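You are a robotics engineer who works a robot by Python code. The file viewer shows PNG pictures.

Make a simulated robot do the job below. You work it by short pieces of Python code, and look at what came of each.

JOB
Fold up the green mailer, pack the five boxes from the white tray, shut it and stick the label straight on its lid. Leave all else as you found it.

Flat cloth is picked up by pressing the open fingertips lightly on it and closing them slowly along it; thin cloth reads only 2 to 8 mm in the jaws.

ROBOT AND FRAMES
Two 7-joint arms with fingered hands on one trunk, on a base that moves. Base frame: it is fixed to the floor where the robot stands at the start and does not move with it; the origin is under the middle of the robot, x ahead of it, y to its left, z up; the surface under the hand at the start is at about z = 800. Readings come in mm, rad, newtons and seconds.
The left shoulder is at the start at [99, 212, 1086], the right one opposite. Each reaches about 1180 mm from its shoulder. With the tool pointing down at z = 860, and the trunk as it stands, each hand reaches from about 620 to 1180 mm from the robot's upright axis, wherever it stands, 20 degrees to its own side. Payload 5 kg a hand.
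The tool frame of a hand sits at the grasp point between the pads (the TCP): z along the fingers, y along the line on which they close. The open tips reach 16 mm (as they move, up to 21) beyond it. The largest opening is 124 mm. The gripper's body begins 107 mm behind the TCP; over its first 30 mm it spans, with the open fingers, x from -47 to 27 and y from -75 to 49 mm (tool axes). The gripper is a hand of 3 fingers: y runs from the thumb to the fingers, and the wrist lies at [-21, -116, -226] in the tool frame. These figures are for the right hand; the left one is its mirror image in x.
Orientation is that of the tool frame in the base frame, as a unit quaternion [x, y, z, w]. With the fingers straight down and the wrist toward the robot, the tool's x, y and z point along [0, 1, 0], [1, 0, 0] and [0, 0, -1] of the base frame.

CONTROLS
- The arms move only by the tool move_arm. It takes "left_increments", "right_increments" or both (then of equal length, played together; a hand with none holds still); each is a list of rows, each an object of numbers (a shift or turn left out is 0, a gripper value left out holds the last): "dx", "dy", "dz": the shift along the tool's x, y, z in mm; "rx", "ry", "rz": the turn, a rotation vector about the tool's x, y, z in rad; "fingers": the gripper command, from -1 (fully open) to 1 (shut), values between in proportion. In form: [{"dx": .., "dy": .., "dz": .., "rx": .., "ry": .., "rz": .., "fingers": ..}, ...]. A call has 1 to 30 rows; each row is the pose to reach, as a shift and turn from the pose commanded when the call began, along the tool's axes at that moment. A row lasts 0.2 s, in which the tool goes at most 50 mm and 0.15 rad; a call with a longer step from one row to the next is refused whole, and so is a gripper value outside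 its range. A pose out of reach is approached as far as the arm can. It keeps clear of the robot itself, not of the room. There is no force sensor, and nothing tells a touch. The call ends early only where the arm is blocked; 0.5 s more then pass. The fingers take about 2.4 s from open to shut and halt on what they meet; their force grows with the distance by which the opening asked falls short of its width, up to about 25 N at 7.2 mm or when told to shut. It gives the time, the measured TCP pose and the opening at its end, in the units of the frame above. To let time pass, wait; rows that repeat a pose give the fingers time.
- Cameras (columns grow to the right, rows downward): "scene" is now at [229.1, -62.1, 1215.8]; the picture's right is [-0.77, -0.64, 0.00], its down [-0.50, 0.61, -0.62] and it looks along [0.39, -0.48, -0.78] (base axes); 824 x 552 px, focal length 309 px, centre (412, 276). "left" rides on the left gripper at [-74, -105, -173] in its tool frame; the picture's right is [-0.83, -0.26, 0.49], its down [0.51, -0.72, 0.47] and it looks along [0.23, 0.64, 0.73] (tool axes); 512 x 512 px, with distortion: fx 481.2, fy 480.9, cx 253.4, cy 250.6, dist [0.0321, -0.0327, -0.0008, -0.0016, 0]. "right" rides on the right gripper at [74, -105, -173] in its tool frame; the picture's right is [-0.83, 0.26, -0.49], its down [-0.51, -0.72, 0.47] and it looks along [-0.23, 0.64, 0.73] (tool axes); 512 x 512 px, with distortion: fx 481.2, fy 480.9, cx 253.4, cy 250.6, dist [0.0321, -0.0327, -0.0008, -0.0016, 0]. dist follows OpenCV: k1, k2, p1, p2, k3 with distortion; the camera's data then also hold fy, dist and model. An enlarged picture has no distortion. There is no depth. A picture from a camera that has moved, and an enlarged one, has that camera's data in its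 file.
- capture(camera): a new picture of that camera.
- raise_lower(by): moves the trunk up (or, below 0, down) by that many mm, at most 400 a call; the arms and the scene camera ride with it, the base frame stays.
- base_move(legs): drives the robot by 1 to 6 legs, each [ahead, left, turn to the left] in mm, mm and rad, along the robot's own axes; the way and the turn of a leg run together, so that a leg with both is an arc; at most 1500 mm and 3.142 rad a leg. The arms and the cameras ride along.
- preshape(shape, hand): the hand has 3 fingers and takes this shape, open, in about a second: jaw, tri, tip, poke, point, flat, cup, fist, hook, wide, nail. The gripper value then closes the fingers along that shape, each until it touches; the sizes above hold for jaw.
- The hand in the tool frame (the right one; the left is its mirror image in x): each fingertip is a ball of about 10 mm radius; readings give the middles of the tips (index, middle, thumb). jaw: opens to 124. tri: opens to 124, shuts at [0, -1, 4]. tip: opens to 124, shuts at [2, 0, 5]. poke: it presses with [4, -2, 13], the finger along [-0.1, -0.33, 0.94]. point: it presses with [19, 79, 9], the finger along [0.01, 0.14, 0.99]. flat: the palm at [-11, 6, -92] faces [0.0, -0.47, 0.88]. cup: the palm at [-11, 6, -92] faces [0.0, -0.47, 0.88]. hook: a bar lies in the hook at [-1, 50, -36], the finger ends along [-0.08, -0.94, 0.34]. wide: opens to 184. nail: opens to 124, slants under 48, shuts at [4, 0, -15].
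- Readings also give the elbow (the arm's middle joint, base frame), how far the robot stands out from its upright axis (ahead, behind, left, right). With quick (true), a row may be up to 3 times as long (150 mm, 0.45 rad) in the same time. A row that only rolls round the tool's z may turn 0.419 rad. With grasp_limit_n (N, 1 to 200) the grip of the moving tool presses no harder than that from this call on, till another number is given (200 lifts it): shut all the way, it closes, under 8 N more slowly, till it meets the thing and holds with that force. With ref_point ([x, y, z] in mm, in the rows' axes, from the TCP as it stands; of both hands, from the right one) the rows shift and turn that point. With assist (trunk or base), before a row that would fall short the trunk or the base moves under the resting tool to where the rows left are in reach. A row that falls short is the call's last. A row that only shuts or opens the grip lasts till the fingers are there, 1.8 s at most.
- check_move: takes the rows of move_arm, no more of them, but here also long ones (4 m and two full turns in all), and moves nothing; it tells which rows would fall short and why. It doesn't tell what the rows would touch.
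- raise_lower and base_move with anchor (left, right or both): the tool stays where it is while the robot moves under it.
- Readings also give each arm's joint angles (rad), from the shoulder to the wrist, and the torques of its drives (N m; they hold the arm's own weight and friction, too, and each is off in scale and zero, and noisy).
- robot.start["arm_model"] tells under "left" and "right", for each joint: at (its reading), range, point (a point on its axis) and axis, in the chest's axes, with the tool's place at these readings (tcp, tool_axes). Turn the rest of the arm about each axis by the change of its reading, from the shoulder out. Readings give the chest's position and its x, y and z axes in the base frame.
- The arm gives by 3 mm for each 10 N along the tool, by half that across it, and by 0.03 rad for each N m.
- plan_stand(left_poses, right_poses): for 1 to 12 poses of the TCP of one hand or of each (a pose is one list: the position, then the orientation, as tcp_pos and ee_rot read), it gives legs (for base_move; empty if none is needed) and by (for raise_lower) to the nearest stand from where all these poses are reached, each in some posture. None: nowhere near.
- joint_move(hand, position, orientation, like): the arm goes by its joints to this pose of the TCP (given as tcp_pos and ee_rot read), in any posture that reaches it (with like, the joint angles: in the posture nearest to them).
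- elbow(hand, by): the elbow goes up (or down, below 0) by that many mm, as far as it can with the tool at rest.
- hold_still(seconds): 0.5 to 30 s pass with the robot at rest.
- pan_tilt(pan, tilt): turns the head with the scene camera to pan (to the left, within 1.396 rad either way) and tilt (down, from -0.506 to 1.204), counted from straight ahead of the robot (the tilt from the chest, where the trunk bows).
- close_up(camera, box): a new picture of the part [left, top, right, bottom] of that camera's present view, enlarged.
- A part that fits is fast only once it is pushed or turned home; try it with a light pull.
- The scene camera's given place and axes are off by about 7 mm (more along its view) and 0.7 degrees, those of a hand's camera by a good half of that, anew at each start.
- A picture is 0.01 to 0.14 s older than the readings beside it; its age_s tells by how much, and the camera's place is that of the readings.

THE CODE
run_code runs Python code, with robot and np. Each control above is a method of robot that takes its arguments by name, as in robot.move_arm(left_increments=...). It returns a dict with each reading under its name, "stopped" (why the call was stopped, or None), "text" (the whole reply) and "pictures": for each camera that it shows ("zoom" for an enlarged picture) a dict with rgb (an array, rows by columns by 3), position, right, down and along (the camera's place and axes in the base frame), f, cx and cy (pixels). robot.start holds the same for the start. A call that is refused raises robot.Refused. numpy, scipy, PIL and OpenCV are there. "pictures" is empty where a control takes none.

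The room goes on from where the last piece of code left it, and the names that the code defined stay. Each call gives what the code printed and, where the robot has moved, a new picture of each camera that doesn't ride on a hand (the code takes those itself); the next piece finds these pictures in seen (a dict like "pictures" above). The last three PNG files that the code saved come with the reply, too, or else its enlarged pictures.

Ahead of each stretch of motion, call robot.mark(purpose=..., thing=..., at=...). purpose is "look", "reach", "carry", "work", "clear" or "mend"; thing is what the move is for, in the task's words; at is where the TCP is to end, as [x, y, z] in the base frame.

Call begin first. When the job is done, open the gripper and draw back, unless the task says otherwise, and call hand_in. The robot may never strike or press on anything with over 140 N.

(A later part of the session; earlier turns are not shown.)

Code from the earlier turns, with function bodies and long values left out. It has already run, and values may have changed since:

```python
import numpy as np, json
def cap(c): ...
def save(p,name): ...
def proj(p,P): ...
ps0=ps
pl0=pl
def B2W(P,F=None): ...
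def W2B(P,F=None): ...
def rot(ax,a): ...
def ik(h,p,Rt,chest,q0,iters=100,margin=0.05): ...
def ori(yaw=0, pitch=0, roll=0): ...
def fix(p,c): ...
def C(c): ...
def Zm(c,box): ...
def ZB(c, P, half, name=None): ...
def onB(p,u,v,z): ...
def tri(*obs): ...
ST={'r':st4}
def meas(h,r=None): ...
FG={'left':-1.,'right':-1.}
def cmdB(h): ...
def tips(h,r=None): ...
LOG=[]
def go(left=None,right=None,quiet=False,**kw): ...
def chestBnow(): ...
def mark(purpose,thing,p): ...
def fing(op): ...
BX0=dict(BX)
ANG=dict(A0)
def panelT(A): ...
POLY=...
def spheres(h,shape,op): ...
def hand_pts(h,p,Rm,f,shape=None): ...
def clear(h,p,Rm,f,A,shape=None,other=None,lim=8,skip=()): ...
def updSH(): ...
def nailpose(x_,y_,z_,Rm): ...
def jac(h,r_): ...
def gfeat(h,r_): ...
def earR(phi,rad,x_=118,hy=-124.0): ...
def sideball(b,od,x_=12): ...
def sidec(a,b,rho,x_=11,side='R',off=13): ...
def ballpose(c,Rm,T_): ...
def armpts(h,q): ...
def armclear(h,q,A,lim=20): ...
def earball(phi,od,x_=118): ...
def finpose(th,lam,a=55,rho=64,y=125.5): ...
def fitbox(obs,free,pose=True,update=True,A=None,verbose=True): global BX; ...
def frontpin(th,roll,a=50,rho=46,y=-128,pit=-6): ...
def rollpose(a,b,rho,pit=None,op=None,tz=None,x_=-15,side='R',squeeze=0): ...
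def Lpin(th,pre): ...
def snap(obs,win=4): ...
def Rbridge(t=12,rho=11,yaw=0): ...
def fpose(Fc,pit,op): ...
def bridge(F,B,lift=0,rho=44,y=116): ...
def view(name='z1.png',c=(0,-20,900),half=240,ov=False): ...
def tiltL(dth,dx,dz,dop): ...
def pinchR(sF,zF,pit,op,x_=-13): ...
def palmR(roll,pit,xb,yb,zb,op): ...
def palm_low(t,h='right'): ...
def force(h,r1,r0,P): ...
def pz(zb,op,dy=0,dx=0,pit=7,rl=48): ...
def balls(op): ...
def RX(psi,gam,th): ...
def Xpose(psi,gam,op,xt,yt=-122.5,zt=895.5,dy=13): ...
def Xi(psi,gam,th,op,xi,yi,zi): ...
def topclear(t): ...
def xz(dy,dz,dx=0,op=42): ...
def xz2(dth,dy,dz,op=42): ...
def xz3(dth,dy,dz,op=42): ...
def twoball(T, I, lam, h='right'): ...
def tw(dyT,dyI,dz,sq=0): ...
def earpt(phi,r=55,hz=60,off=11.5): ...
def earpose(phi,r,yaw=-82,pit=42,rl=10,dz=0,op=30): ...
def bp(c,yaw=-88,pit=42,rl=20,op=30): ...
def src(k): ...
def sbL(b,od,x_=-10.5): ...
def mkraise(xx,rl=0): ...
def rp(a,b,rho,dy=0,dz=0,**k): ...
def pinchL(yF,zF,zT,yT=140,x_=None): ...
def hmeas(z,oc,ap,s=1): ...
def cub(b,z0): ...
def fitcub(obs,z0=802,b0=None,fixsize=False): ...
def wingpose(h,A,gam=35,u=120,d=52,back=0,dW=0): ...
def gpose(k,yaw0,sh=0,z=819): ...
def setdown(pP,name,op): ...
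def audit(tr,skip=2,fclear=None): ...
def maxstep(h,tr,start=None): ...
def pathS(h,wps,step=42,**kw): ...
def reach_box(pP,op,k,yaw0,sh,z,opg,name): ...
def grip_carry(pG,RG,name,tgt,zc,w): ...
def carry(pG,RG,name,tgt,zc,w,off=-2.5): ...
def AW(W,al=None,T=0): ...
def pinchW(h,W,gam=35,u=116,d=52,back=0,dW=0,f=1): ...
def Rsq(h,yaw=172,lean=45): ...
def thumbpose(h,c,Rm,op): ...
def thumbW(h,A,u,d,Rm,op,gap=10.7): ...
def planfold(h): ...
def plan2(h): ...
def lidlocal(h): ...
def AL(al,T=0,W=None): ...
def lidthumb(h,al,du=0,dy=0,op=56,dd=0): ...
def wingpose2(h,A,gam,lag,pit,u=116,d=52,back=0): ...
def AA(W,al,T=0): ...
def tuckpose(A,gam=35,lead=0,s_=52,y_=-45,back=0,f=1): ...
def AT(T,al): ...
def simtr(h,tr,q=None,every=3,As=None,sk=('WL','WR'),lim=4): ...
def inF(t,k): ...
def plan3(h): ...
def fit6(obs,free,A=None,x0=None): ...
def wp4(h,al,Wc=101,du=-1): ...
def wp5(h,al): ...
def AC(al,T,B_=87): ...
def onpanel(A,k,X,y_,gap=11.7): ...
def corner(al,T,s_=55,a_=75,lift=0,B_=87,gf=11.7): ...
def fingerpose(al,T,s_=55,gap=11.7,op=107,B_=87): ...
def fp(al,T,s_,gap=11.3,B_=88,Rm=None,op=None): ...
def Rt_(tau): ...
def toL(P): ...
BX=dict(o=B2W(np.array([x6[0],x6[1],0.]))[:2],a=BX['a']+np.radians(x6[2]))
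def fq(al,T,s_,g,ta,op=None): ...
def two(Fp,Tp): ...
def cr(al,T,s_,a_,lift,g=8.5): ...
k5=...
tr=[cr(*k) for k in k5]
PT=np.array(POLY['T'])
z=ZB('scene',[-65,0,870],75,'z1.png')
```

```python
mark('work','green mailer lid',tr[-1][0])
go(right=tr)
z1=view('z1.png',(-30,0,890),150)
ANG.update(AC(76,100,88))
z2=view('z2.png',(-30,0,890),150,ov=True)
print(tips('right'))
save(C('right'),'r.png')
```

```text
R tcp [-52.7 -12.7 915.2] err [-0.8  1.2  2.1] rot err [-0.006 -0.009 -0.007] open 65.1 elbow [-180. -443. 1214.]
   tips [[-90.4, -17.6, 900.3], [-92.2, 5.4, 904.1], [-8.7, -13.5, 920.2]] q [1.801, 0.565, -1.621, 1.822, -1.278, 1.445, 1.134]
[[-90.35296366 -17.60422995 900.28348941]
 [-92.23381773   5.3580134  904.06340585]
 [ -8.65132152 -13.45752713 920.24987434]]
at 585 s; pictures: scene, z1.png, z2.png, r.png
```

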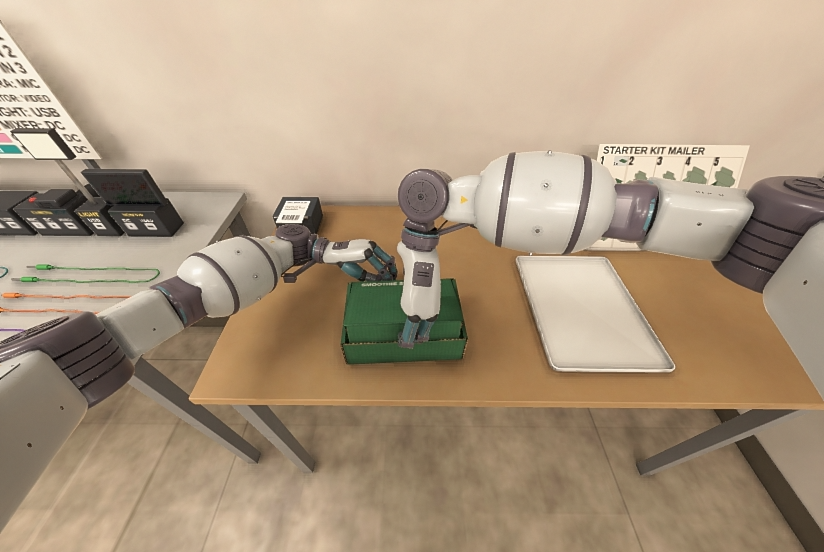

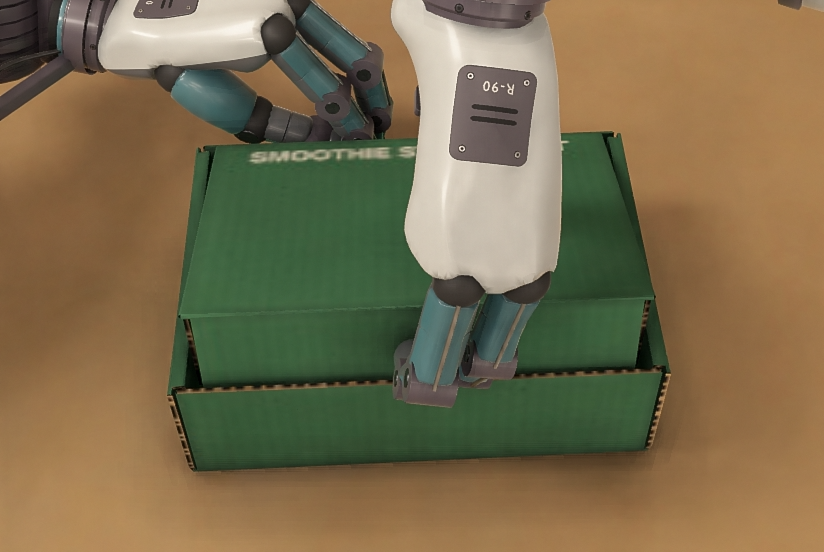

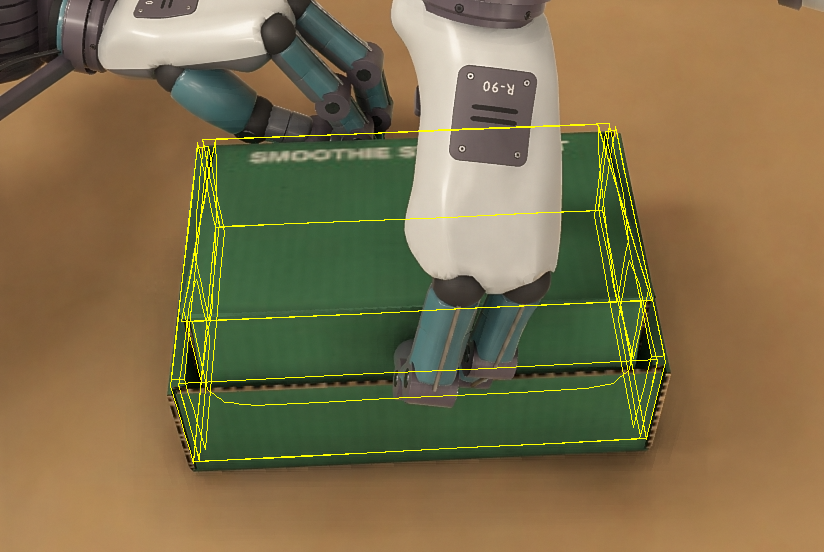

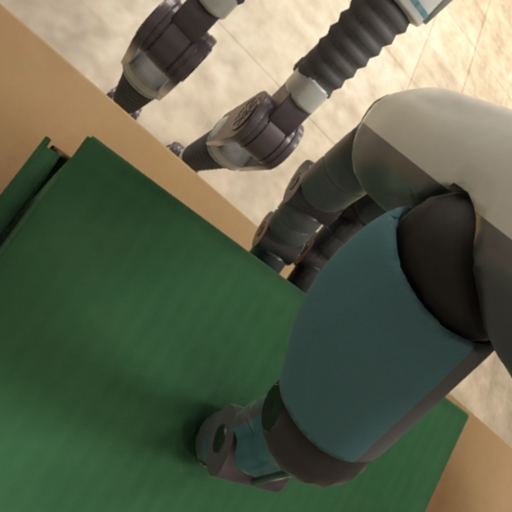

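```python
print({k:np.array(v).round(1).tolist() for k,v in POLY.items() if k in('lid','B','F','SR','SL','base')})
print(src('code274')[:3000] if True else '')
za=ZB('scene',[-70,100,880],70,'za.png'); zb=ZB('scene',[-70,-100,880],70,'zb.png'); zc=ZB('scene',[80,0,885],110,'zc.png')
```

```text
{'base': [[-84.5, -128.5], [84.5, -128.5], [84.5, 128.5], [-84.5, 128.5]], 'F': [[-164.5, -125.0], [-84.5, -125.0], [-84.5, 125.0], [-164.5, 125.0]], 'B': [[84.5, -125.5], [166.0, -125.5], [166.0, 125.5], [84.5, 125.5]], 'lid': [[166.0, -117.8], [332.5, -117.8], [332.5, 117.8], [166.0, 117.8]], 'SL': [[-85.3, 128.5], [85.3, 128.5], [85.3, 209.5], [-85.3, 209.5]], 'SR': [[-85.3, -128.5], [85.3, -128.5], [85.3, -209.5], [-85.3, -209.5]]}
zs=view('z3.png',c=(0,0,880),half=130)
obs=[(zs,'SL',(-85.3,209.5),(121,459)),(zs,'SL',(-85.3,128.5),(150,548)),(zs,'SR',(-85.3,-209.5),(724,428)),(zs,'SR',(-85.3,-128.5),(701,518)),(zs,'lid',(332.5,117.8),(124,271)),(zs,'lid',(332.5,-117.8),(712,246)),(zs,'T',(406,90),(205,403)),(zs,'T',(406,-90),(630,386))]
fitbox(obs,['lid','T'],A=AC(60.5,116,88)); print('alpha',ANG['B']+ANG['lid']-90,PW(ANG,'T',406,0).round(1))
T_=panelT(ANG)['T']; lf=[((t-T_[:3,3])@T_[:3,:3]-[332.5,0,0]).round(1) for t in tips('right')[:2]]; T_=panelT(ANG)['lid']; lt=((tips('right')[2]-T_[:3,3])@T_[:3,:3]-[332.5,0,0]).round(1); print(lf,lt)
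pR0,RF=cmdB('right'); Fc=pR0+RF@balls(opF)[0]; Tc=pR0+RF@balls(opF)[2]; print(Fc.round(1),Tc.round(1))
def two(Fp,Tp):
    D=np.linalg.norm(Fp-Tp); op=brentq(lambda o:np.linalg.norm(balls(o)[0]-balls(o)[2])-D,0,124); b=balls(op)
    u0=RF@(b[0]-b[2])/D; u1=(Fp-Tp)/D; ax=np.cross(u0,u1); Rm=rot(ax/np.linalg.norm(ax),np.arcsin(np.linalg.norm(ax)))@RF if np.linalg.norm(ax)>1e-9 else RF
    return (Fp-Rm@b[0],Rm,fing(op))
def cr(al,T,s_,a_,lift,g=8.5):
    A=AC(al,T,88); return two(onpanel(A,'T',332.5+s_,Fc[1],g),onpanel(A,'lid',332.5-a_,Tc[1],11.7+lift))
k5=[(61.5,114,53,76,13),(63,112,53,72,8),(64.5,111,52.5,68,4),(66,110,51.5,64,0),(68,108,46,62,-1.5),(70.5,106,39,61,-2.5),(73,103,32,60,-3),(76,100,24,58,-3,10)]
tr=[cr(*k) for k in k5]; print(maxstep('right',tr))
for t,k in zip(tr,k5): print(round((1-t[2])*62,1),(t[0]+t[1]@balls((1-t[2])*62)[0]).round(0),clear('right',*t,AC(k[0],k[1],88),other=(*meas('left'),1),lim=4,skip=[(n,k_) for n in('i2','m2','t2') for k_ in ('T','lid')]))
at 590 s; pictures: za.png, zb.png, zc.png
```

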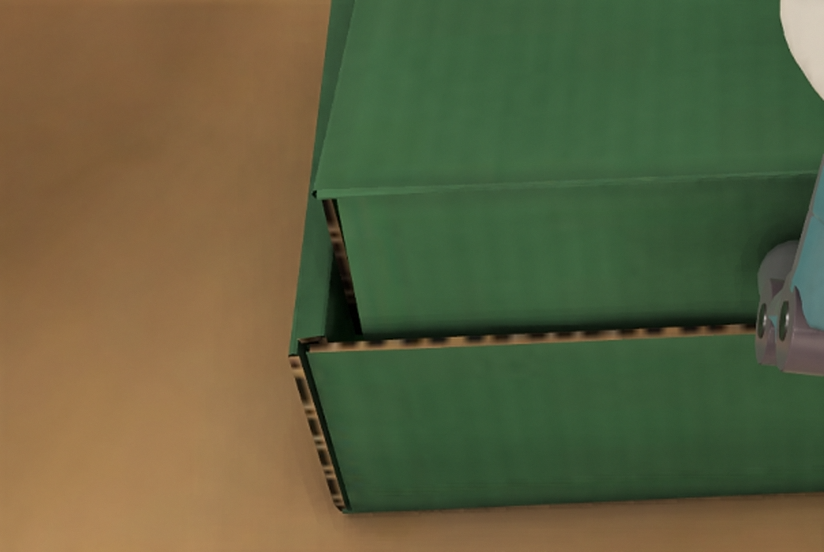

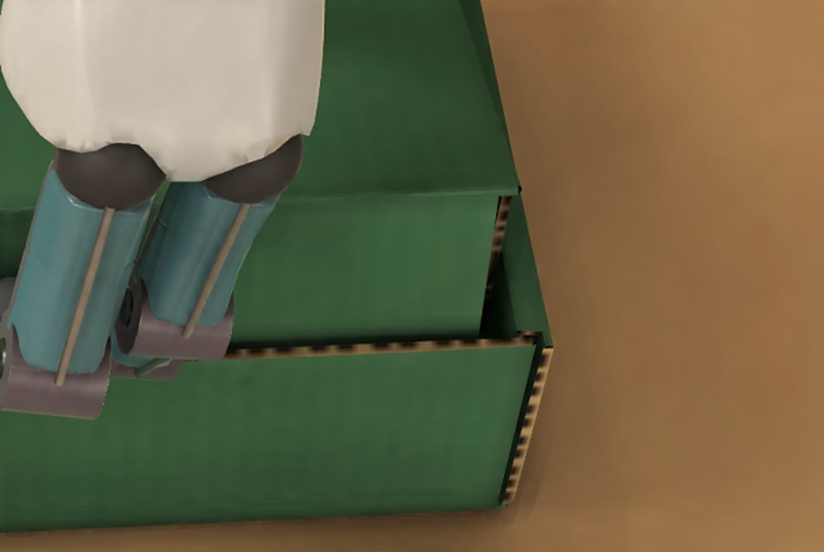

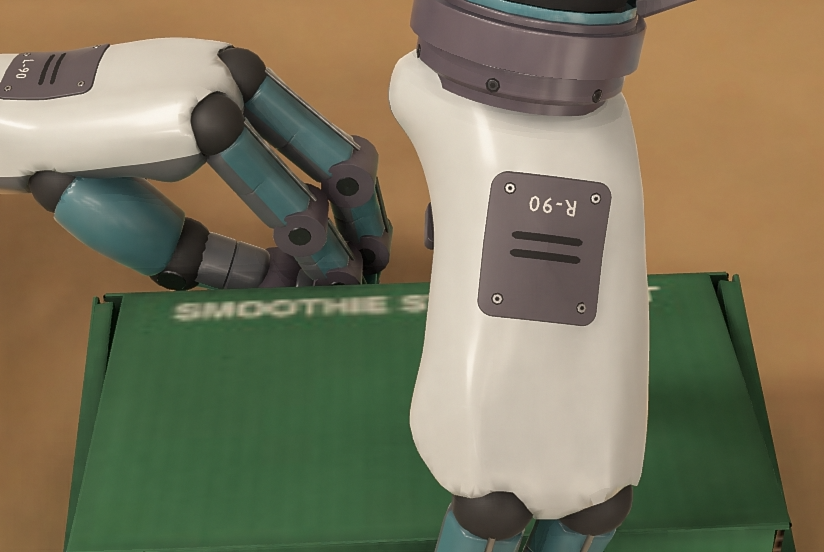

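```python
obs=[(za,'SL',(-85.3,209.5),(291,355)),(za,'SL',(-85.3,128.5),(338,511)),(zb,'SR',(-85.3,-209.5),(551,348)),(zb,'SR',(-85.3,-128.5),(512,504)),(za,'lid',(332.5,117.8),(315,194)),(zb,'lid',(332.5,-117.8),(520,189)),(zc,'SL',(85.3,209.5),(94,298)),(zc,'SR',(85.3,-209.5),(738,276))]
fitbox(obs,['lid'],A=AC(76,100,88)); print('alpha',ANG['B']+ANG['lid']-90)
T_=panelT(ANG)['T']; lf=[((t-T_[:3,3])@T_[:3,:3]-[332.5,0,0]).round(1) for t in tips('right')[:2]]; T_=panelT(ANG)['lid']; lt=((tips('right')[2]-T_[:3,3])@T_[:3,:3]-[332.5,0,0]).round(1); print(lf,lt)
print(tips('right').round(1),tips('left').round(1))
print(cmdB('right'),FG)
print(ST['r']['text'][:1500])
```

```text
pose [-5.5 -0.6] -0.33 from start [21.4  7.4] 3.36 {'lid': 75.1} res [1.  1.3 1.  1.8 0.3 0.3 1.2 1.1]
alpha 73.11939536501808
[array([ 31.8, -17.5,  -9. ]), array([ 28.3,   5.4, -11.5])] [-69.  -12.9  -9.9]
[[-84.7 -17.5 900.3]
 [-86.8   5.4 904.1]
 [ -3.1 -12.9 920.2]] [[ 99.3  25.9 856.1]
 [119.7  26.9 851.2]
 [107.2  34.2 849.9]]
(array([-46.31843049, -13.65985497, 913.08118526]), array([[-0.01409647, -0.97654323,  0.21485952],
       [-0.97870088,  0.05748875,  0.19707774],
       [-0.20480694, -0.2075051 , -0.9565541 ]])) {'left': 1, 'right': 0.17879113415209058}
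time_s: 581.6
left_tcp_pos: [576.8, -334.1, 854.5]
left_ee_rot: [0.902, -0.178, -0.157, 0.361]
left_opening: 0.0
left_shape: jaw
left_fingertips: [[-4.6, 6.3, 5.1], [15.8, 1.8, 3.1], [2.6, -4.1, 1.9]]
left_joint angles: [1.33, 0.609, -1.213, 1.133, -0.499, 1.208, 1.511]
left_joint torques: [40.49, 6.32, 13.55, 7.96, 1.77, 0.59, 0.06]
left_elbow: [398.3, 157.1, 1045.7]
right_tcp_pos: [418.0, -335.9, 915.2]
right_ee_rot: [-0.578, 0.802, -0.03, 0.146]
right_opening: 65.1
right_shape: jaw
right_fingertips: [[8.7, 39.6, 4.8], [-14.5, 42.2, 5.1], [-1.4, -44.0, 5.0]]
right_joint angles: [1.801, 0.565, -1.621, 1.822, -1.278, 1.445, 1.134]
right_joint torques: [36.48, 1.88, 13.15, 4.58, 1.2, 0.54, 0.13]
right_elbow: [178.6, -716.1, 1213.7]
right joints allow a turn about the tool's z of: [1.745, -3.142]
trunk travel left (down, up): [-475.0, 88.0]
robot x, y, heading: [-122.6, -144.5, -0.335]
stands out: [845.0, 260.0, 548.0, 513.0]
chest position: [-86.5, -158.2, 1292.2]
chest axes: [[0.8694, -0.3027, -0.3904], [0.3288, 0.9444, 0.0], [0.3687, -0.1283, 0.9206]]
head pan, tilt: [0.002, 0.799]
at 590 s; pictures: none, as the robot has not moved
```

```python
r_=robot.capture(camera='right'); print([k for k in r_.keys()]); print(r_['text'][:900]); print(r_.get('right_opening'), r_.get('right_fingertips'))
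```

```text
['stopped', 'text', 'taken', 'pictures']
taken
None None
at 592 s; pictures: none, as the robot has not moved
```

```python
r=robot.hold_still(seconds=0.5); ST['r']=r; LOG.append(r); print(r['right_opening'],r['right_fingertips'],r['right_joint torques']); print(tips('right').round(1)); print(meas('right')[0].round(1))
T_=panelT(ANG)['T']; lf=[((t-T_[:3,3])@T_[:3,:3]-[332.5,0,0]).round(1) for t in tips('right')[:2]]; T_=panelT(ANG)['lid']; lt=((tips('right')[2]-T_[:3,3])@T_[:3,:3]-[332.5,0,0]).round(1); print(lf,lt)
```

```text
60.4 [[8.9, 38.6, 4.5], [-14.9, 39.3, 4.6], [-1.8, -43.0, 3.8]] [37.27, 1.47, 13.35, 4.26, 0.94, 0.45, 0.09]
[[-84.2 -18.1 900.4]
 [-84.5   5.3 904.9]
 [ -4.7 -12.7 921. ]]
[-47.5 -12.6 914.9]
[array([ 31.7, -18.1,  -8.5]), array([27.2,  5.3, -9.3])] [-67.2 -12.7 -10.2]
at 595 s; pictures: scene
```

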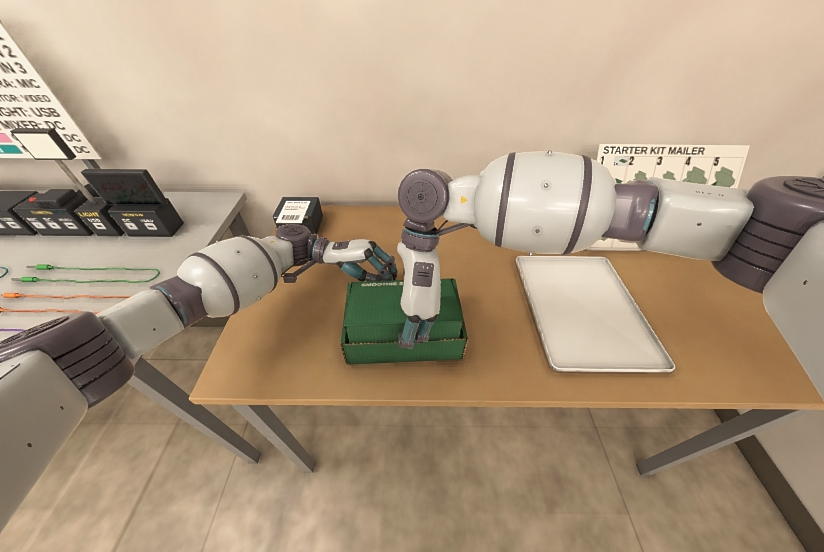

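```python
pR0,RP=cmdB('right'); Tc=pR0+RP@balls(64.6)[2]; T_=panelT(ANG)['lid']; print(Tc.round(1),((Tc-T_[:3,3])@T_[:3,:3]-[332.5,0,0]).round(1))
def thp(al,a_,g,op,dp=0):
    Rm=rot([0,1,0],np.radians(dp))@RP; return (onpanel(AC(al,92,88),'lid',332.5-a_,Tc[1],g)-Rm@balls(op)[2],Rm,fing(op))
k6=[(73.1,67.5,8.6,66),(73.6,67.6,8.6,73),(75,68,8.6,80),(77,68.3,8.6,87),(80,68.8,8.6,91),(83,69.3,8.6,91),(86,69.8,8.6,91),(88.5,70.3,8.6,91),(90.5,70.6,8.4,91),(91.7,70.8,8.0,91),(92.3,71,7.5,91)]
tr=[thp(*k) for k in k6]; print(maxstep('right',tr))
for t,k in zip(tr,k6): print(round((1-t[2])*62,1),[(t[0]+t[1]@b).round(0).tolist() for b in balls((1-t[2])*62)],clear('right',*t,AC(k[0],95,88),other=(*meas('left'),1),lim=8,skip=[('t2','lid')]))
simtr('right',tr,As=[AC(k[0],95,88) for k in k6],lim=-5)
```

```text
[ -3.6 -15.4 918.6] [-69.  -15.4  -8.2]
(np.float64(6.187278551221089), 0.0)
66.0 [[-90.0, -18.0, 899.0], [-89.0, 6.0, 903.0], [-5.0, -15.0, 919.0]] {'i2-F': 7, 'i2-T': -1, 'm2-T': 0}
73.0 [[-97.0, -18.0, 896.0], [-96.0, 6.0, 901.0], [-5.0, -15.0, 919.0]] {'i2-T': 5, 'm2-T': 6}
80.0 [[-104.0, -18.0, 893.0], [-104.0, 6.0, 897.0], [-6.0, -15.0, 916.0]] {}
87.0 [[-112.0, -17.0, 888.0], [-111.0, 7.0, 892.0], [-6.0, -15.0, 913.0]] {}
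91.0 [[-117.0, -17.0, 882.0], [-116.0, 7.0, 887.0], [-7.0, -15.0, 908.0]] {}
91.0 [[-117.0, -17.0, 877.0], [-117.0, 7.0, 882.0], [-8.0, -15.0, 903.0]] {}
91.0 [[-118.0, -17.0, 872.0], [-117.0, 7.0, 876.0], [-9.0, -15.0, 898.0]] {}
91.0 [[-118.0, -17.0, 868.0], [-118.0, 7.0, 872.0], [-9.0, -15.0, 894.0]] {}
91.0 [[-118.0, -17.0, 864.0], [-118.0, 7.0, 869.0], [-9.0, -15.0, 890.0]] {}
91.0 [[-118.0, -17.0, 862.0], [-117.0, 7.0, 866.0], [-9.0, -15.0, 888.0]] {}
91.0 [[-118.0, -17.0, 860.0], [-117.0, 7.0, 865.0], [-8.0, -15.0, 886.0]] {}
r 0 [ 1.8   0.56 -1.62  1.82 -1.27  1.45  1.12] 0.0 {}
r 3 [ 1.79  0.57 -1.63  1.84 -1.29  1.43  1.14] 0.0 {}
r 6 [ 1.77  0.57 -1.64  1.85 -1.31  1.41  1.14] 0.0 {}
r 9 [ 1.76  0.57 -1.65  1.84 -1.32  1.4   1.13] 0.0 {}
r 10 [ 1.76  0.57 -1.65  1.84 -1.32  1.4   1.13] 0.0 {}
at 595 s; pictures: none, as the robot has not moved
```

```python
mark('work','green mailer lid',tr[-1][0])
r0=ST['r']
go(right=tr)
z1=view('z1.png',(0,0,870),130)
ANG.update(AC(92,92,88))
z2=view('z2.png',(0,0,870),130,ov=True)
print(tips('right').round(1)); print(ST['r']['right_joint torques'])
save(C('right'),'r.png')
```

```text
R tcp [-65.4 -13.5 881.2] err [-1.4 -0.6  3.3] rot err [-0.004 -0.017 -0.002] open 90.5 elbow [-178. -446. 1193.]
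   tips [[-118.1, -18.1, 862.6], [-117.9, 6.6, 867.3], [-7.2, -16.0, 892.0]] q [1.758, 0.574, -1.646, 1.852, -1.335, 1.4, 1.143]
[[-118.1  -18.1  862.6]
 [-117.9    6.6  867.3]
 [  -7.2  -16.   892. ]]
[35.0, 3.17, 10.82, 3.68, 0.52, 0.35, 0.11]
at 601 s; pictures: scene, z1.png, z2.png, r.png
```

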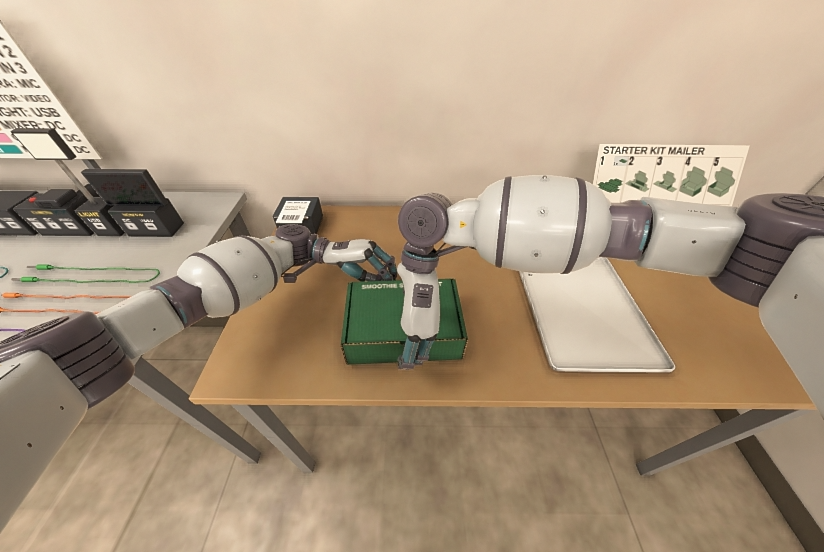

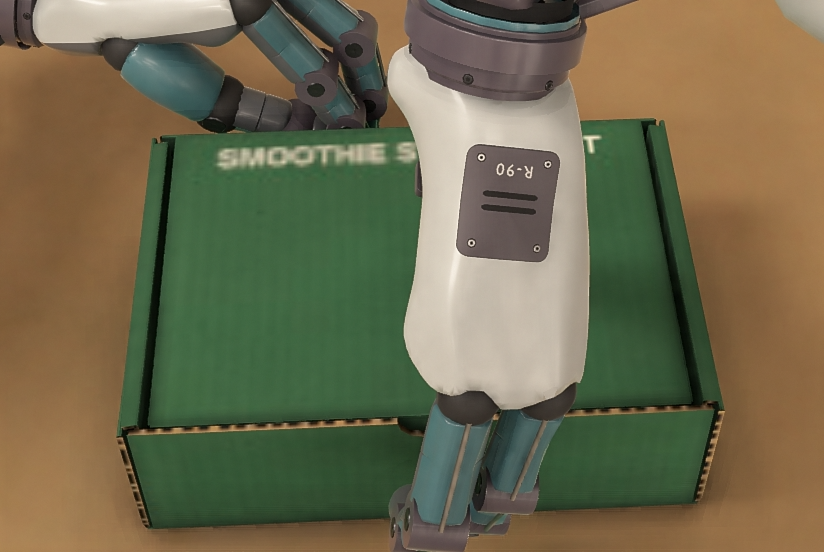

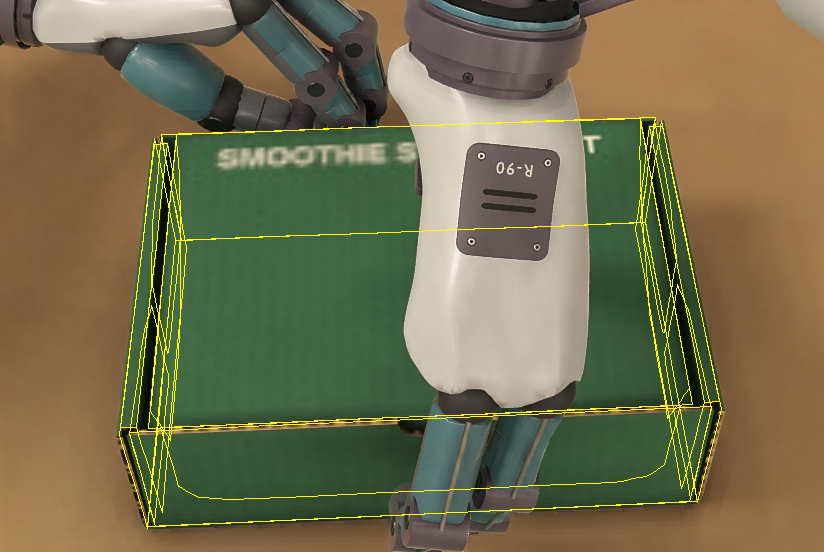

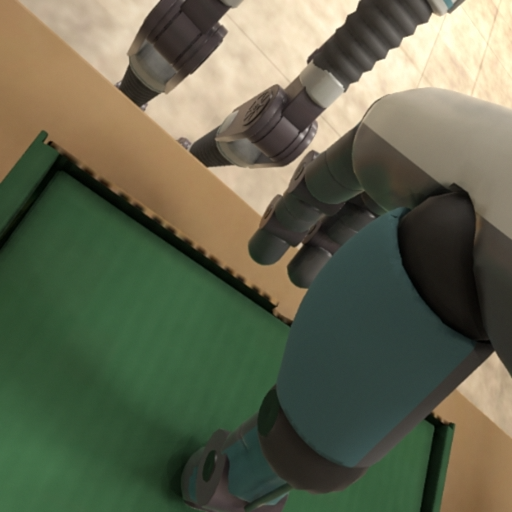

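```python
zl=Zm('scene',[250,182,345,246]); save(zl,'z1.png')
zk=Zm('scene',[590,135,760,250]); save(zk,'z2.png')
print(zl['position'],W2B(zl['position']),BX,BX0)
```

```text
[  63.1250467  -212.48483647 1429.51468882] [-422.23231621    8.33292668 1429.51468882] {'o': array([ 466.69253291, -336.91493972]), 'a': np.float64(-0.27934431385595965)} {'o': array([ 444.0191971, -336.8298225]), 'a': np.float64(-0.3379500060649168)}
at 604 s; pictures: z1.png, z2.png
```

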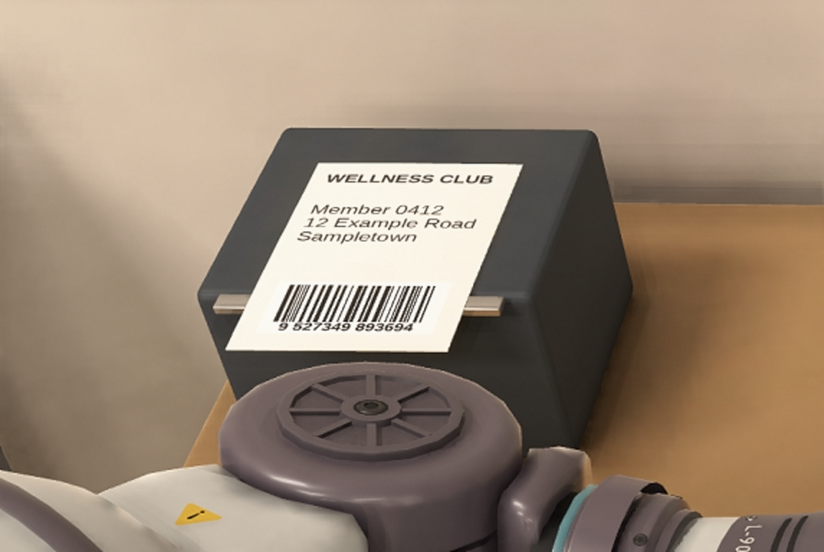

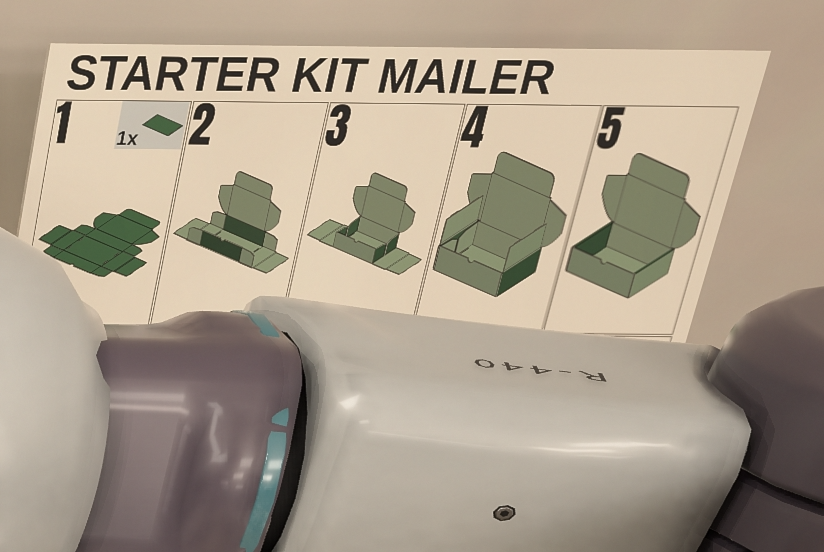

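```python
for op in (0,20,40):
    P,Rr,Nn=spheres('left','jaw',op)
    for n in np.unique(Nn): 
        m=Nn==n; print(op,n,P[m][0].round(0),P[m][-1].round(0),Rr[m].round(0)[[0,-1]])
# earlier pictures that show the dispenser
cands=[]
for k,v in list(globals().items()):
    if isinstance(v,dict) and 'rgb' in v and 'position' in v:
        try:
            uv=proj(v,B2W(np.array([390,355,872.]),BX0))[0]; h_,w_=v['rgb'].shape[:2]
            d=(B2W(np.array([390,355,872.]),BX0)-v['position'])@v['along']
            if d>0 and 0<uv[0]<w_ and 0<uv[1]<h_: cands.append((k,v.get('cam'),np.round(v['position']).tolist(),round(v['f']),np.round(uv).tolist(),round(d)))
        except Exception as e: pass
for c in cands: print(c)
```

```text
0 cam [ -79. -115. -186.] [ -79. -115. -186.] [24.  8.]
0 cush [ 23.   8. -99.] [ -1.  24. -97.] [12. 12.]
0 flange [  21.  -68. -160.] [  21.  -90. -192.] [36. 36.]
0 i0 [ -9.  42. -97.] [ -9.  40. -40.] [12. 12.]
0 i1 [ -9.  40. -40.] [ -9.  26. -14.] [12. 12.]
0 i2 [ -9.  26. -14.] [-8. 10.  5.] [10. 10.]
0 m0 [ 16.  43. -99.] [ 16.  48. -40.] [12. 12.]
0 m1 [ 16.  48. -40.] [ 16.  28. -12.] [12. 12.]
0 m2 [ 16.  28. -12.] [16. 10.  5.] [10. 10.]
0 palm [  17.   36. -112.] [  -2.  -60. -145.] [22. 22.]
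0 t0 [  -0.  -40. -100.] [ -0. -42. -52.] [13. 13.]
0 t1 [ -0. -42. -52.] [ -0. -27. -18.] [12. 12.]
0 t2 [ -0. -27. -18.] [ -0. -11.   4.] [10. 10.]
0 tbase [  -0.  -38. -108.] [ -0. -46. -80.] [19. 19.]
0 thenar [  -2.  -24. -115.] [ -1. -36. -88.] [20. 20.]
0 wrist [  21. -116. -226.] [  21. -116. -226.] [54. 54.]
20 cam [ -79. -115. -186.] [ -79. -115. -186.] [24.  8.]
20 cush [ 23.   8. -99.] [ -1.  24. -97.] [12. 12.]
20 flange [  21.  -68. -160.] [  21.  -90. -192.] [36. 36.]
20 i0 [ -9.  42. -97.] [ -9.  45. -42.] [12. 12.]
20 i1 [ -9.  45. -42.] [ -9.  34. -15.] [12. 12.]
20 i2 [ -9.  34. -15.] [-8. 20.  5.] [10. 10.]
20 m0 [ 16.  43. -99.] [ 16.  54. -42.] [12. 12.]
20 m1 [ 16.  54. -42.] [ 16.  37. -14.] [12. 12.]
20 m2 [ 16.  37. -14.] [16. 20.  5.] [10. 10.]
20 palm [  17.   36. -112.] [  -2.  -60. -145.] [22. 22.]
20 t0 [  -0.  -40. -100.] [ -0. -45. -54.] [13. 13.]
20 t1 [ -0. -45. -54.] [ -0. -35. -19.] [12. 12.]
20 t2 [ -0. -35. -19.] [ -0. -21.   4.] [10. 10.]
20 tbase [  -0.  -38. -108.] [ -0. -46. -80.] [19. 19.]
20 thenar [  -2.  -24. -115.] [ -1. -36. -88.] [20. 20.]
20 wrist [  21. -116. -226.] [  21. -116. -226.] [54. 54.]
40 cam [ -79. -115. -186.] [ -79. -115. -186.] [24.  8.]
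40 cush [ 23.   8. -99.] [ -1.  24. -97.] [12. 12.]
40 flange [  21.  -68. -160.] [  21.  -90. -192.] [36. 36.]
40 i0 [ -9.  42. -97.] [ -9.  50. -44.] [12. 12.]
40 i1 [ -9.  50. -44.] [ -9.  42. -16.] [12. 12.]
40 i2 [ -9.  42. -16.] [-9. 30.  5.] [10. 10.]
40 m0 [ 16.  43. -99.] [ 16.  60. -45.] [12. 12.]
40 m1 [ 16.  60. -45.] [ 16.  46. -15.] [12. 12.]
40 m2 [ 16.  46. -15.] [16. 30.  5.] [10. 10.]
40 palm [  17.   36. -112.] [  -2.  -60. -145.] [22. 22.]
40 t0 [  -0.  -40. -100.] [ -0. -49. -56.] [13. 13.]
40 t1 [ -0. -49. -56.] [ -0. -43. -20.] [12. 12.]
40 t2 [ -0. -43. -20.] [ -0. -30.   3.] [10. 10.]
40 tbase [  -0.  -38. -108.] [ -0. -46. -80.] [19. 19.]
40 thenar [  -2.  -24. -115.] [ -1. -36. -88.] [20. 20.]
40 wrist [  21. -116. -226.] [  21. -116. -226.] [54. 54.]
('p', 'scene', [63.0, -213.0, 1431.0], 309, [293.0, 214.0], 949)
('pr', 'right', [287.0, -301.0, 984.0], 481, [464.0, 455.0], 576)
('ps', None, [229.0, -62.0, 1216.0], 309, [147.0, 181.0], 579)
('ps0', None, [229.0, -62.0, 1216.0], 309, [147.0, 181.0], 579)
('pl0', None, [485.0, -191.0, 1142.0], 481, [222.0, 92.0], 497)
('ps3', None, [78.0, -215.0, 1469.0], 309, [297.0, 340.0], 960)
('ps4', None, [66.0, -210.0, 1436.0], 309, [296.0, 220.0], 955)
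('pl4', None, [270.0, -483.0, 1342.0], 481, [35.0, 333.0], 796)
('pr5', 'right', [22.0, -352.0, 776.0], 481, [299.0, 324.0], 924)
('ps5', 'scene', [62.0, -213.0, 1428.0], 309, [292.0, 214.0], 948)
('zl', 'scene', [63.0, -212.0, 1430.0], 2663, [373.0, 280.0], 948)
('zl_', 'scene', [64.0, -213.0, 1429.0], 1311, [105.0, 39.0], 947)
('zs0', 'scene', [62.0, -213.0, 1432.0], 836, [131.0, 53.0], 951)
at 604 s; pictures: none, as the robot has not moved
```

```python
from PIL import Image
def crop(p,u0,v0,u1,v1,s):
    return Image.fromarray(p['rgb']).crop((u0,v0,u1,v1)).resize(((u1-u0)*s,(v1-v0)*s),Image.BICUBIC)
crop(ps0,70,110,230,250,5).save('a.png')
crop(pl0,140,20,310,180,5).save('b.png')
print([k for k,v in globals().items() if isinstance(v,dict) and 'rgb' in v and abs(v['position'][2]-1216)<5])
```

```text
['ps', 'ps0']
at 604 s; pictures: a.png, b.png
```

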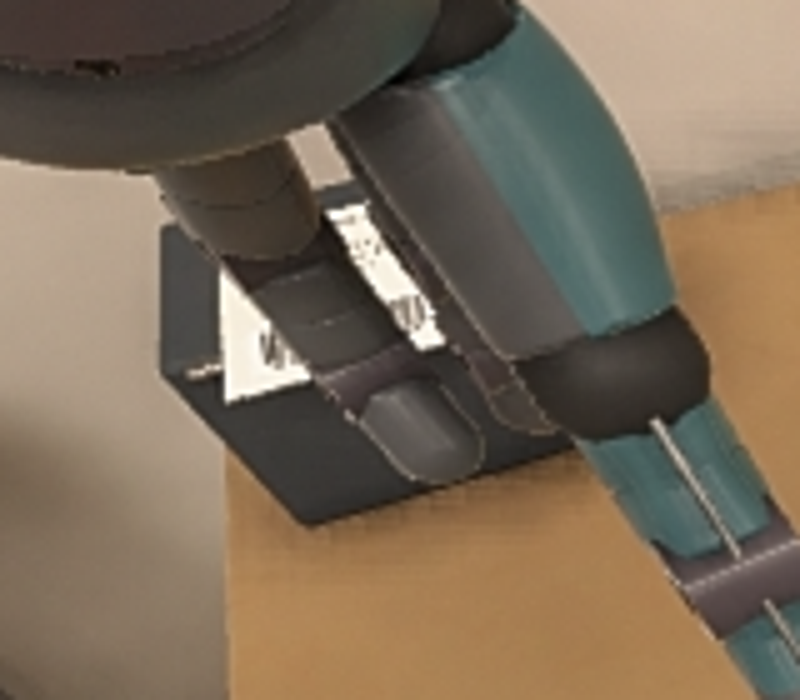

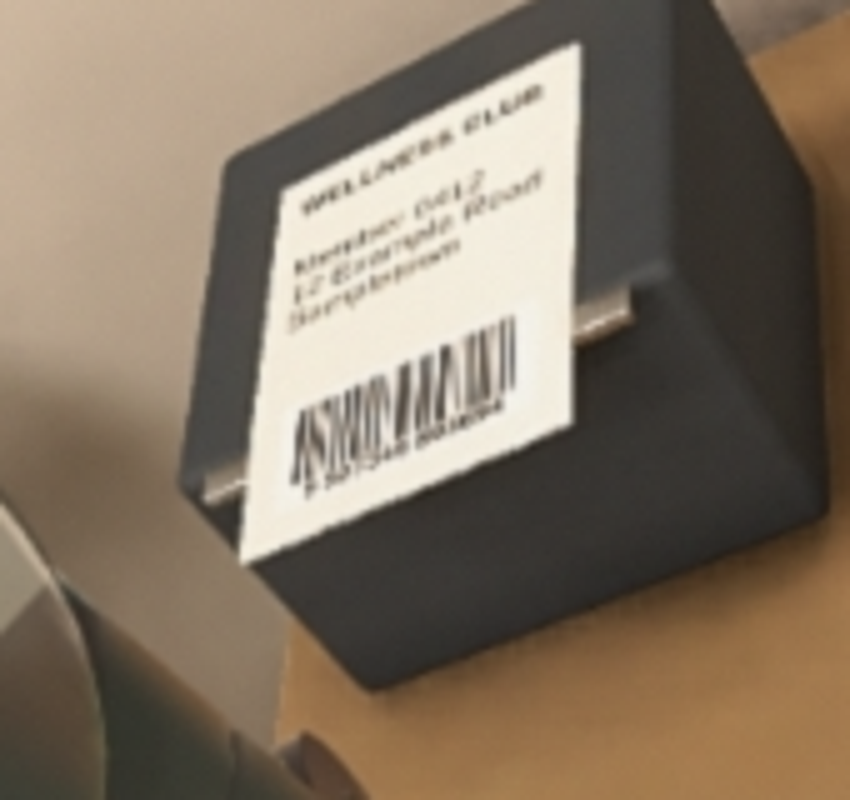

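```python
pl0f=fix(pl0,'left'); ps0f=fix(ps0,'scene')
def cu(u,v,u0,v0,s=5): return (u0+(u+0.5)/s-0.5, v0+(v+0.5)/s-0.5)
pts={'nearL':((225,350),(240,564),(224,402)),'nearR':((448,352),(572,423),(445,343)),'farR':((522,164),(581,41),None),'farL':((318,163),(282,190),None),
     'barL':((214,309),(204,503),None),'barR':((501,311),(634,319),None),'topFR':((530,300),(668,268),None),'botFL':(None,(370,690),(309,526)),'botBR':((633,297),(815,185),None),'botFR':(None,(829,512),None)}
LP={}
for k,(a,b,c) in pts.items():
    ob=[]
    if a: ob.append((zl,*a))
    if b: ob.append((pl0f,*cu(*b,140,20)))
    if c: ob.append((ps0f,*cu(*c,70,110)))
    if len(ob)>1: LP[k],e=tri(*ob); print(k,LP[k],e,'BX0',W2B(B2W(LP[k]),BX0).round(1))
    else: print(k,onB(*ob[0],800).round(1))
print(np.linalg.norm(LP['nearL']-LP['nearR']),np.linalg.norm(LP['farL']-LP['farR']),np.linalg.norm(LP['nearL']-LP['farL']),np.linalg.norm(LP['nearR']-LP['farR']))
for zz in (885,890,895,900):
    Q=np.array([onB(zl,*pts[k][0],zz) for k in ('nearL','nearR','farR','farL')]); print(zz,Q.round(1).tolist(),np.linalg.norm(Q-np.roll(Q,-1,0),axis=1).round(1))
```

```text
nearL [347.8 367.2 872.9] [0.2, 0.1, 0.0] BX0 [347.1 394.4 872.9]
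nearR [365.1 300.  858.5] [2.2, 1.8, 4.0] BX0 [368.3 328.3 858.5]
farR [452.1 282.6 877.6] [0.2, 0.2] BX0 [456.2 316.  877.6]
farL [452.1 356.5 880.2] [0.2, 0.2] BX0 [451.9 389.8 880.2]
barL [363.9 373.1 878.4] [0.0, 0.0] BX0 [362.8 401.2 878.4]
barR [448.2 304.3 814.5] [0.5, 0.5] BX0 [451.  337.5 814.5]
topFR [386.2 272.2 863.8] [0.6, 0.6] BX0 [391.  301.8 863.8]
botFL [380.2 383.  802. ] [0.6, 0.6] BX0 [378.5 412.  802. ]
botBR [449.9 253.5 821. ] [1.9, 1.9] BX0 [455.7 286.9 821. ]
botFR [376.3 267.8 800. ]
70.86952800745888 73.94572333813495 105.10123690994318 90.75555079442799
885 [[330.8, 359.2, 885.0], [326.3, 284.3, 885.0], [440.4, 279.0, 885.0], [444.3, 353.5, 885.0]] [ 75.1 114.2  74.6 113.6]
890 [[323.9, 356.0, 890.0], [319.5, 281.7, 890.0], [432.5, 276.6, 890.0], [436.4, 350.4, 890.0]] [ 74.4 113.2  73.9 112.6]
895 [[317.0, 352.8, 895.0], [312.6, 279.2, 895.0], [424.6, 274.1, 895.0], [428.4, 347.2, 895.0]] [ 73.7 112.1  73.2 111.6]
900 [[310.1, 349.6, 900.0], [305.7, 276.7, 900.0], [416.7, 271.6, 900.0], [420.4, 344.0, 900.0]] [ 73.  111.1  72.5 110.5]
at 604 s; pictures: none, as the robot has not moved
```

```python
p0,R0=cmdB('right')
tr=[(p0+np.array([0,0,d]),R0,FG['right']) for d in (2,4,6,8,11,15,20)]
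mark('clear','green mailer lid',tr[-1][0])
go(right=tr)
z1=view('z1.png',(0,0,870),130)
za=ZB('scene',[-70,100,880],60,'za.png')
save(C('right'),'r.png')
```

```text
R tcp [-64.5 -11.6 898.7] err [-0.5  1.3  0.8] rot err [-0.001 -0.004 -0.002] open 89.3 elbow [-174. -446. 1198.]
   tips [[-117.5, -16.1, 880.7], [-117.2, 8.5, 885.5], [-9.5, -15.0, 907.8]] q [1.773, 0.574, -1.628, 1.857, -1.304, 1.424, 1.154]
at 610 s; pictures: scene, z1.png, za.png, r.png
```

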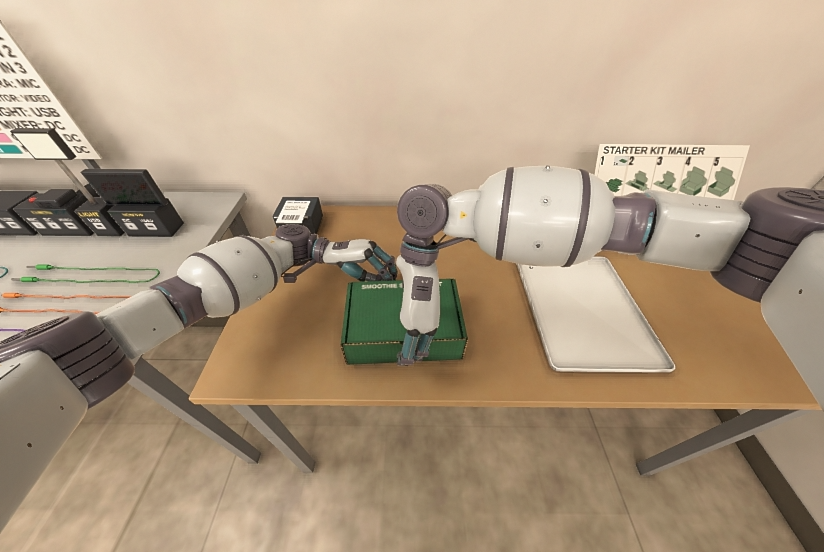

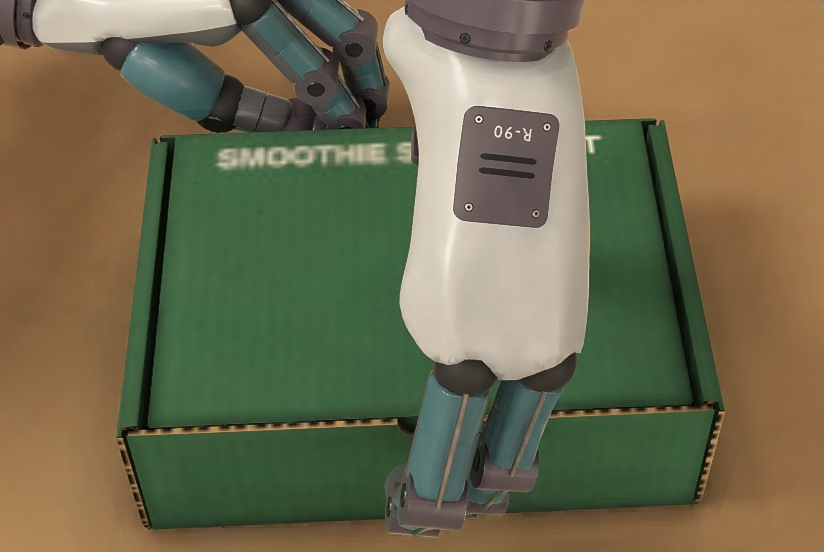

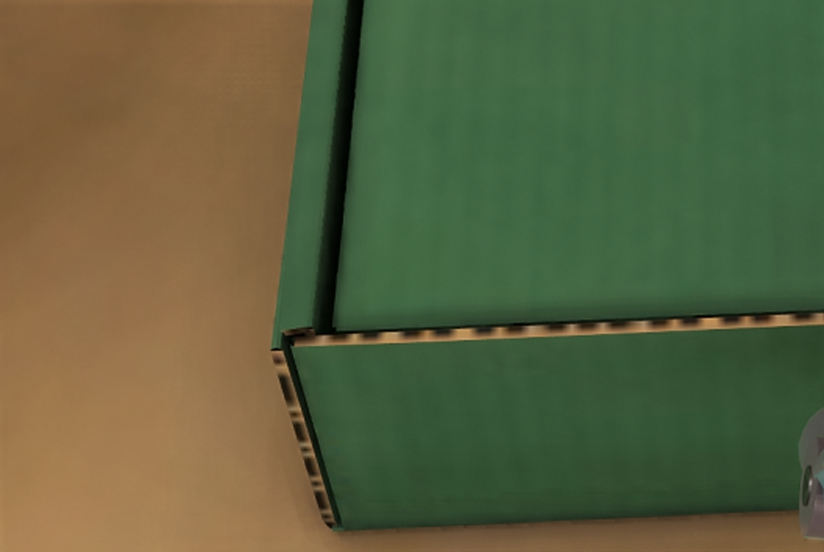

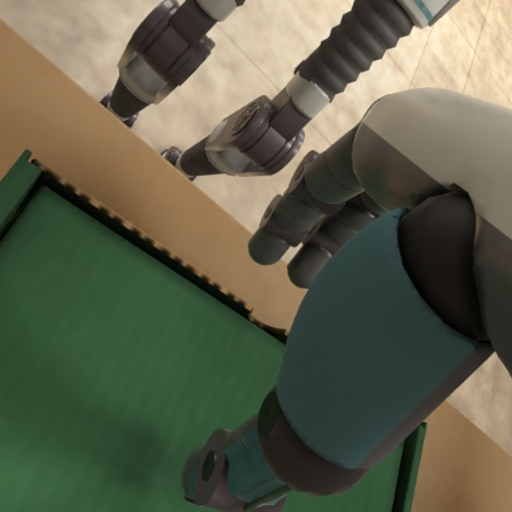

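```python
ANG.update(AC(92,90,88)); updSH()
print('text',onB(z1,220,150,883).round(0),onB(z1,220,168,883).round(0),onB(z1,600,153,883).round(0))
print(cmdB('left')[0].round(1),cmdB('right')[0].round(1))
def dispclear(h,p,Rm,f):
    P,Rr,Nn=hand_pts(h,p,Rm,f); Q=W2B(B2W(P),BX0)
    d=np.linalg.norm(np.maximum(np.maximum(np.array([372,296,790])-Q,Q-np.array([492,415,873])),0),axis=1)-Rr
    return Nn[d.argmin()],round(d.min())
RL=ori(-183,-75,0)
trL=pathS('left',[((150,75,885),ori(-100,30,-10),1),((225,215,915),ori(-145,-25,-5),0.8),((275,332,890),RL,fing(30))],step=40,rstep=0.125)
print(len(trL),maxstep('left',trL))
qL=simtr('left',trL,every=2,lim=15,sk=()); print([dispclear('left',*t) for t in trL[::2]])
# grasp, place
for p_,Rm in [((352,329,873),RL),((-48,-10,920),ori(-180,-68,0))]:
    print(ik('left',np.array(p_,float),Rm,chestBnow(),qL,100,0.02))
RR_=ori(90,0,0)
trR=pathS('right',[((-60,-20,935),None,FG['right']),((-25,-75,975),ori(135,-5,-5),fing(55)),((20,-100,965),RR_,fing(24))],step=35,rstep=0.11)
print(len(trR),maxstep('right',trR)); qR=simtr('right',trR,every=2,lim=12,sk=())
for p_ in [(35,-10,897),(-40,-10,893)]: print(ik('right',np.array(p_,float),RR_,chestBnow(),qR,100,0.02))
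```

```text
text [ 75.  95. 883.] [ 63.  94. 883.] [ 64. -94. 883.]
[105.1  33.7 855.8] [-64.  -12.9 897.9]
23 (np.float64(30.24576073320579), 0.12197709388840852)
l 0 [ 1.38  0.61 -1.24  1.12 -0.54  1.23  1.54] 0.0 {'i1-B': 11, 'i2-B': 8, 'i1-lid': 11, 'i2-lid': 9}
l 2 [ 1.54  0.57 -1.34  1.   -0.67  1.36  1.6 ] 0.0 {}
l 4 [ 1.64  0.54 -1.41  0.94 -0.81  1.47  1.53] 0.0 {}
l 6 [ 1.73  0.52 -1.48  0.93 -0.94  1.53  1.46] 0.0 {}
l 8 [ 1.79  0.51 -1.55  0.96 -1.08  1.56  1.38] 0.0 {}
l 10 [ 1.85  0.52 -1.62  1.03 -1.23  1.55  1.32] 0.0 {}
l 12 [ 1.89  0.54 -1.7   1.13 -1.39  1.52  1.28] 0.0 {}
l 14 [ 1.91  0.64 -1.73  1.3  -1.55  1.38  1.22] 0.0 {}
l 16 [ 1.92  0.73 -1.77  1.45 -1.73  1.23  1.17] 0.0 {}
l 18 [ 1.9   0.82 -1.81  1.56 -1.94  1.06  1.13] 0.0 {}
l 20 [ 1.87  0.91 -1.84  1.63 -2.17  0.88  1.1 ] 0.0 {}
l 22 [ 1.83  0.95 -1.85  1.64 -2.32  0.76  1.1 ] 0.0 {}
[(np.str_('wrist'), 134), (np.str_('wrist'), 135), (np.str_('wrist'), 163), (np.str_('t0'), 180), (np.str_('t1'), 166), (np.str_('t1'), 150), (np.str_('t2'), 132), (np.str_('t2'), 115), (np.str_('t2'), 104), (np.str_('t2'), 96), (np.str_('t2'), 88), (np.str_('t2'), 85)]
(array([ 1.8228413 ,  0.80446869, -1.8622695 ,  1.37110829, -2.18233932,
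        0.67027382,  0.9649393 ]), np.float64(0.0005466370535872077))
(array([ 1.72153182,  0.48200888, -1.77090565,  2.25737475, -2.46014549,
        1.63994078,  1.87925236]), np.float64(0.0001414591046595415))
17 (np.float64(22.908318187150083), 0.10743856289549447)
r 0 [ 1.79  0.59 -1.61  1.86 -1.28  1.45  1.15] 0.0 {}
r 2 [ 1.83  0.62 -1.58  1.86 -1.22  1.45  1.26] 0.0 {}
r 4 [ 1.84  0.66 -1.57  1.85 -1.18  1.41  1.42] 0.0 {}
r 6 [ 1.85  0.7  -1.56  1.83 -1.15  1.37  1.57] 0.0 {}
r 8 [ 1.85  0.73 -1.57  1.81 -1.14  1.31  1.73] 0.0 {}
r 10 [ 1.84  0.77 -1.56  1.81 -1.14  1.23  1.88] 0.0 {}
r 12 [ 1.84  0.8  -1.57  1.81 -1.16  1.14  2.04] 0.0 {}
r 14 [ 1.84  0.83 -1.58  1.81 -1.2   1.04  2.22] 0.0 {}
r 16 [ 1.84  0.84 -1.6   1.82 -1.23  0.98  2.34] 0.0 {}
(array([ 1.77935621,  0.66182428, -1.65171629,  1.72435561, -1.33541801,
        0.87004523,  2.41447401]), np.float64(0.0005386982171008755))
(array([ 1.78666222,  0.74096963, -1.70347954,  1.9315196 , -1.45714938,
        0.80373591,  2.57368117]), np.float64(4.235910283451179e-06))
at 610 s; pictures: none, as the robot has not moved
```

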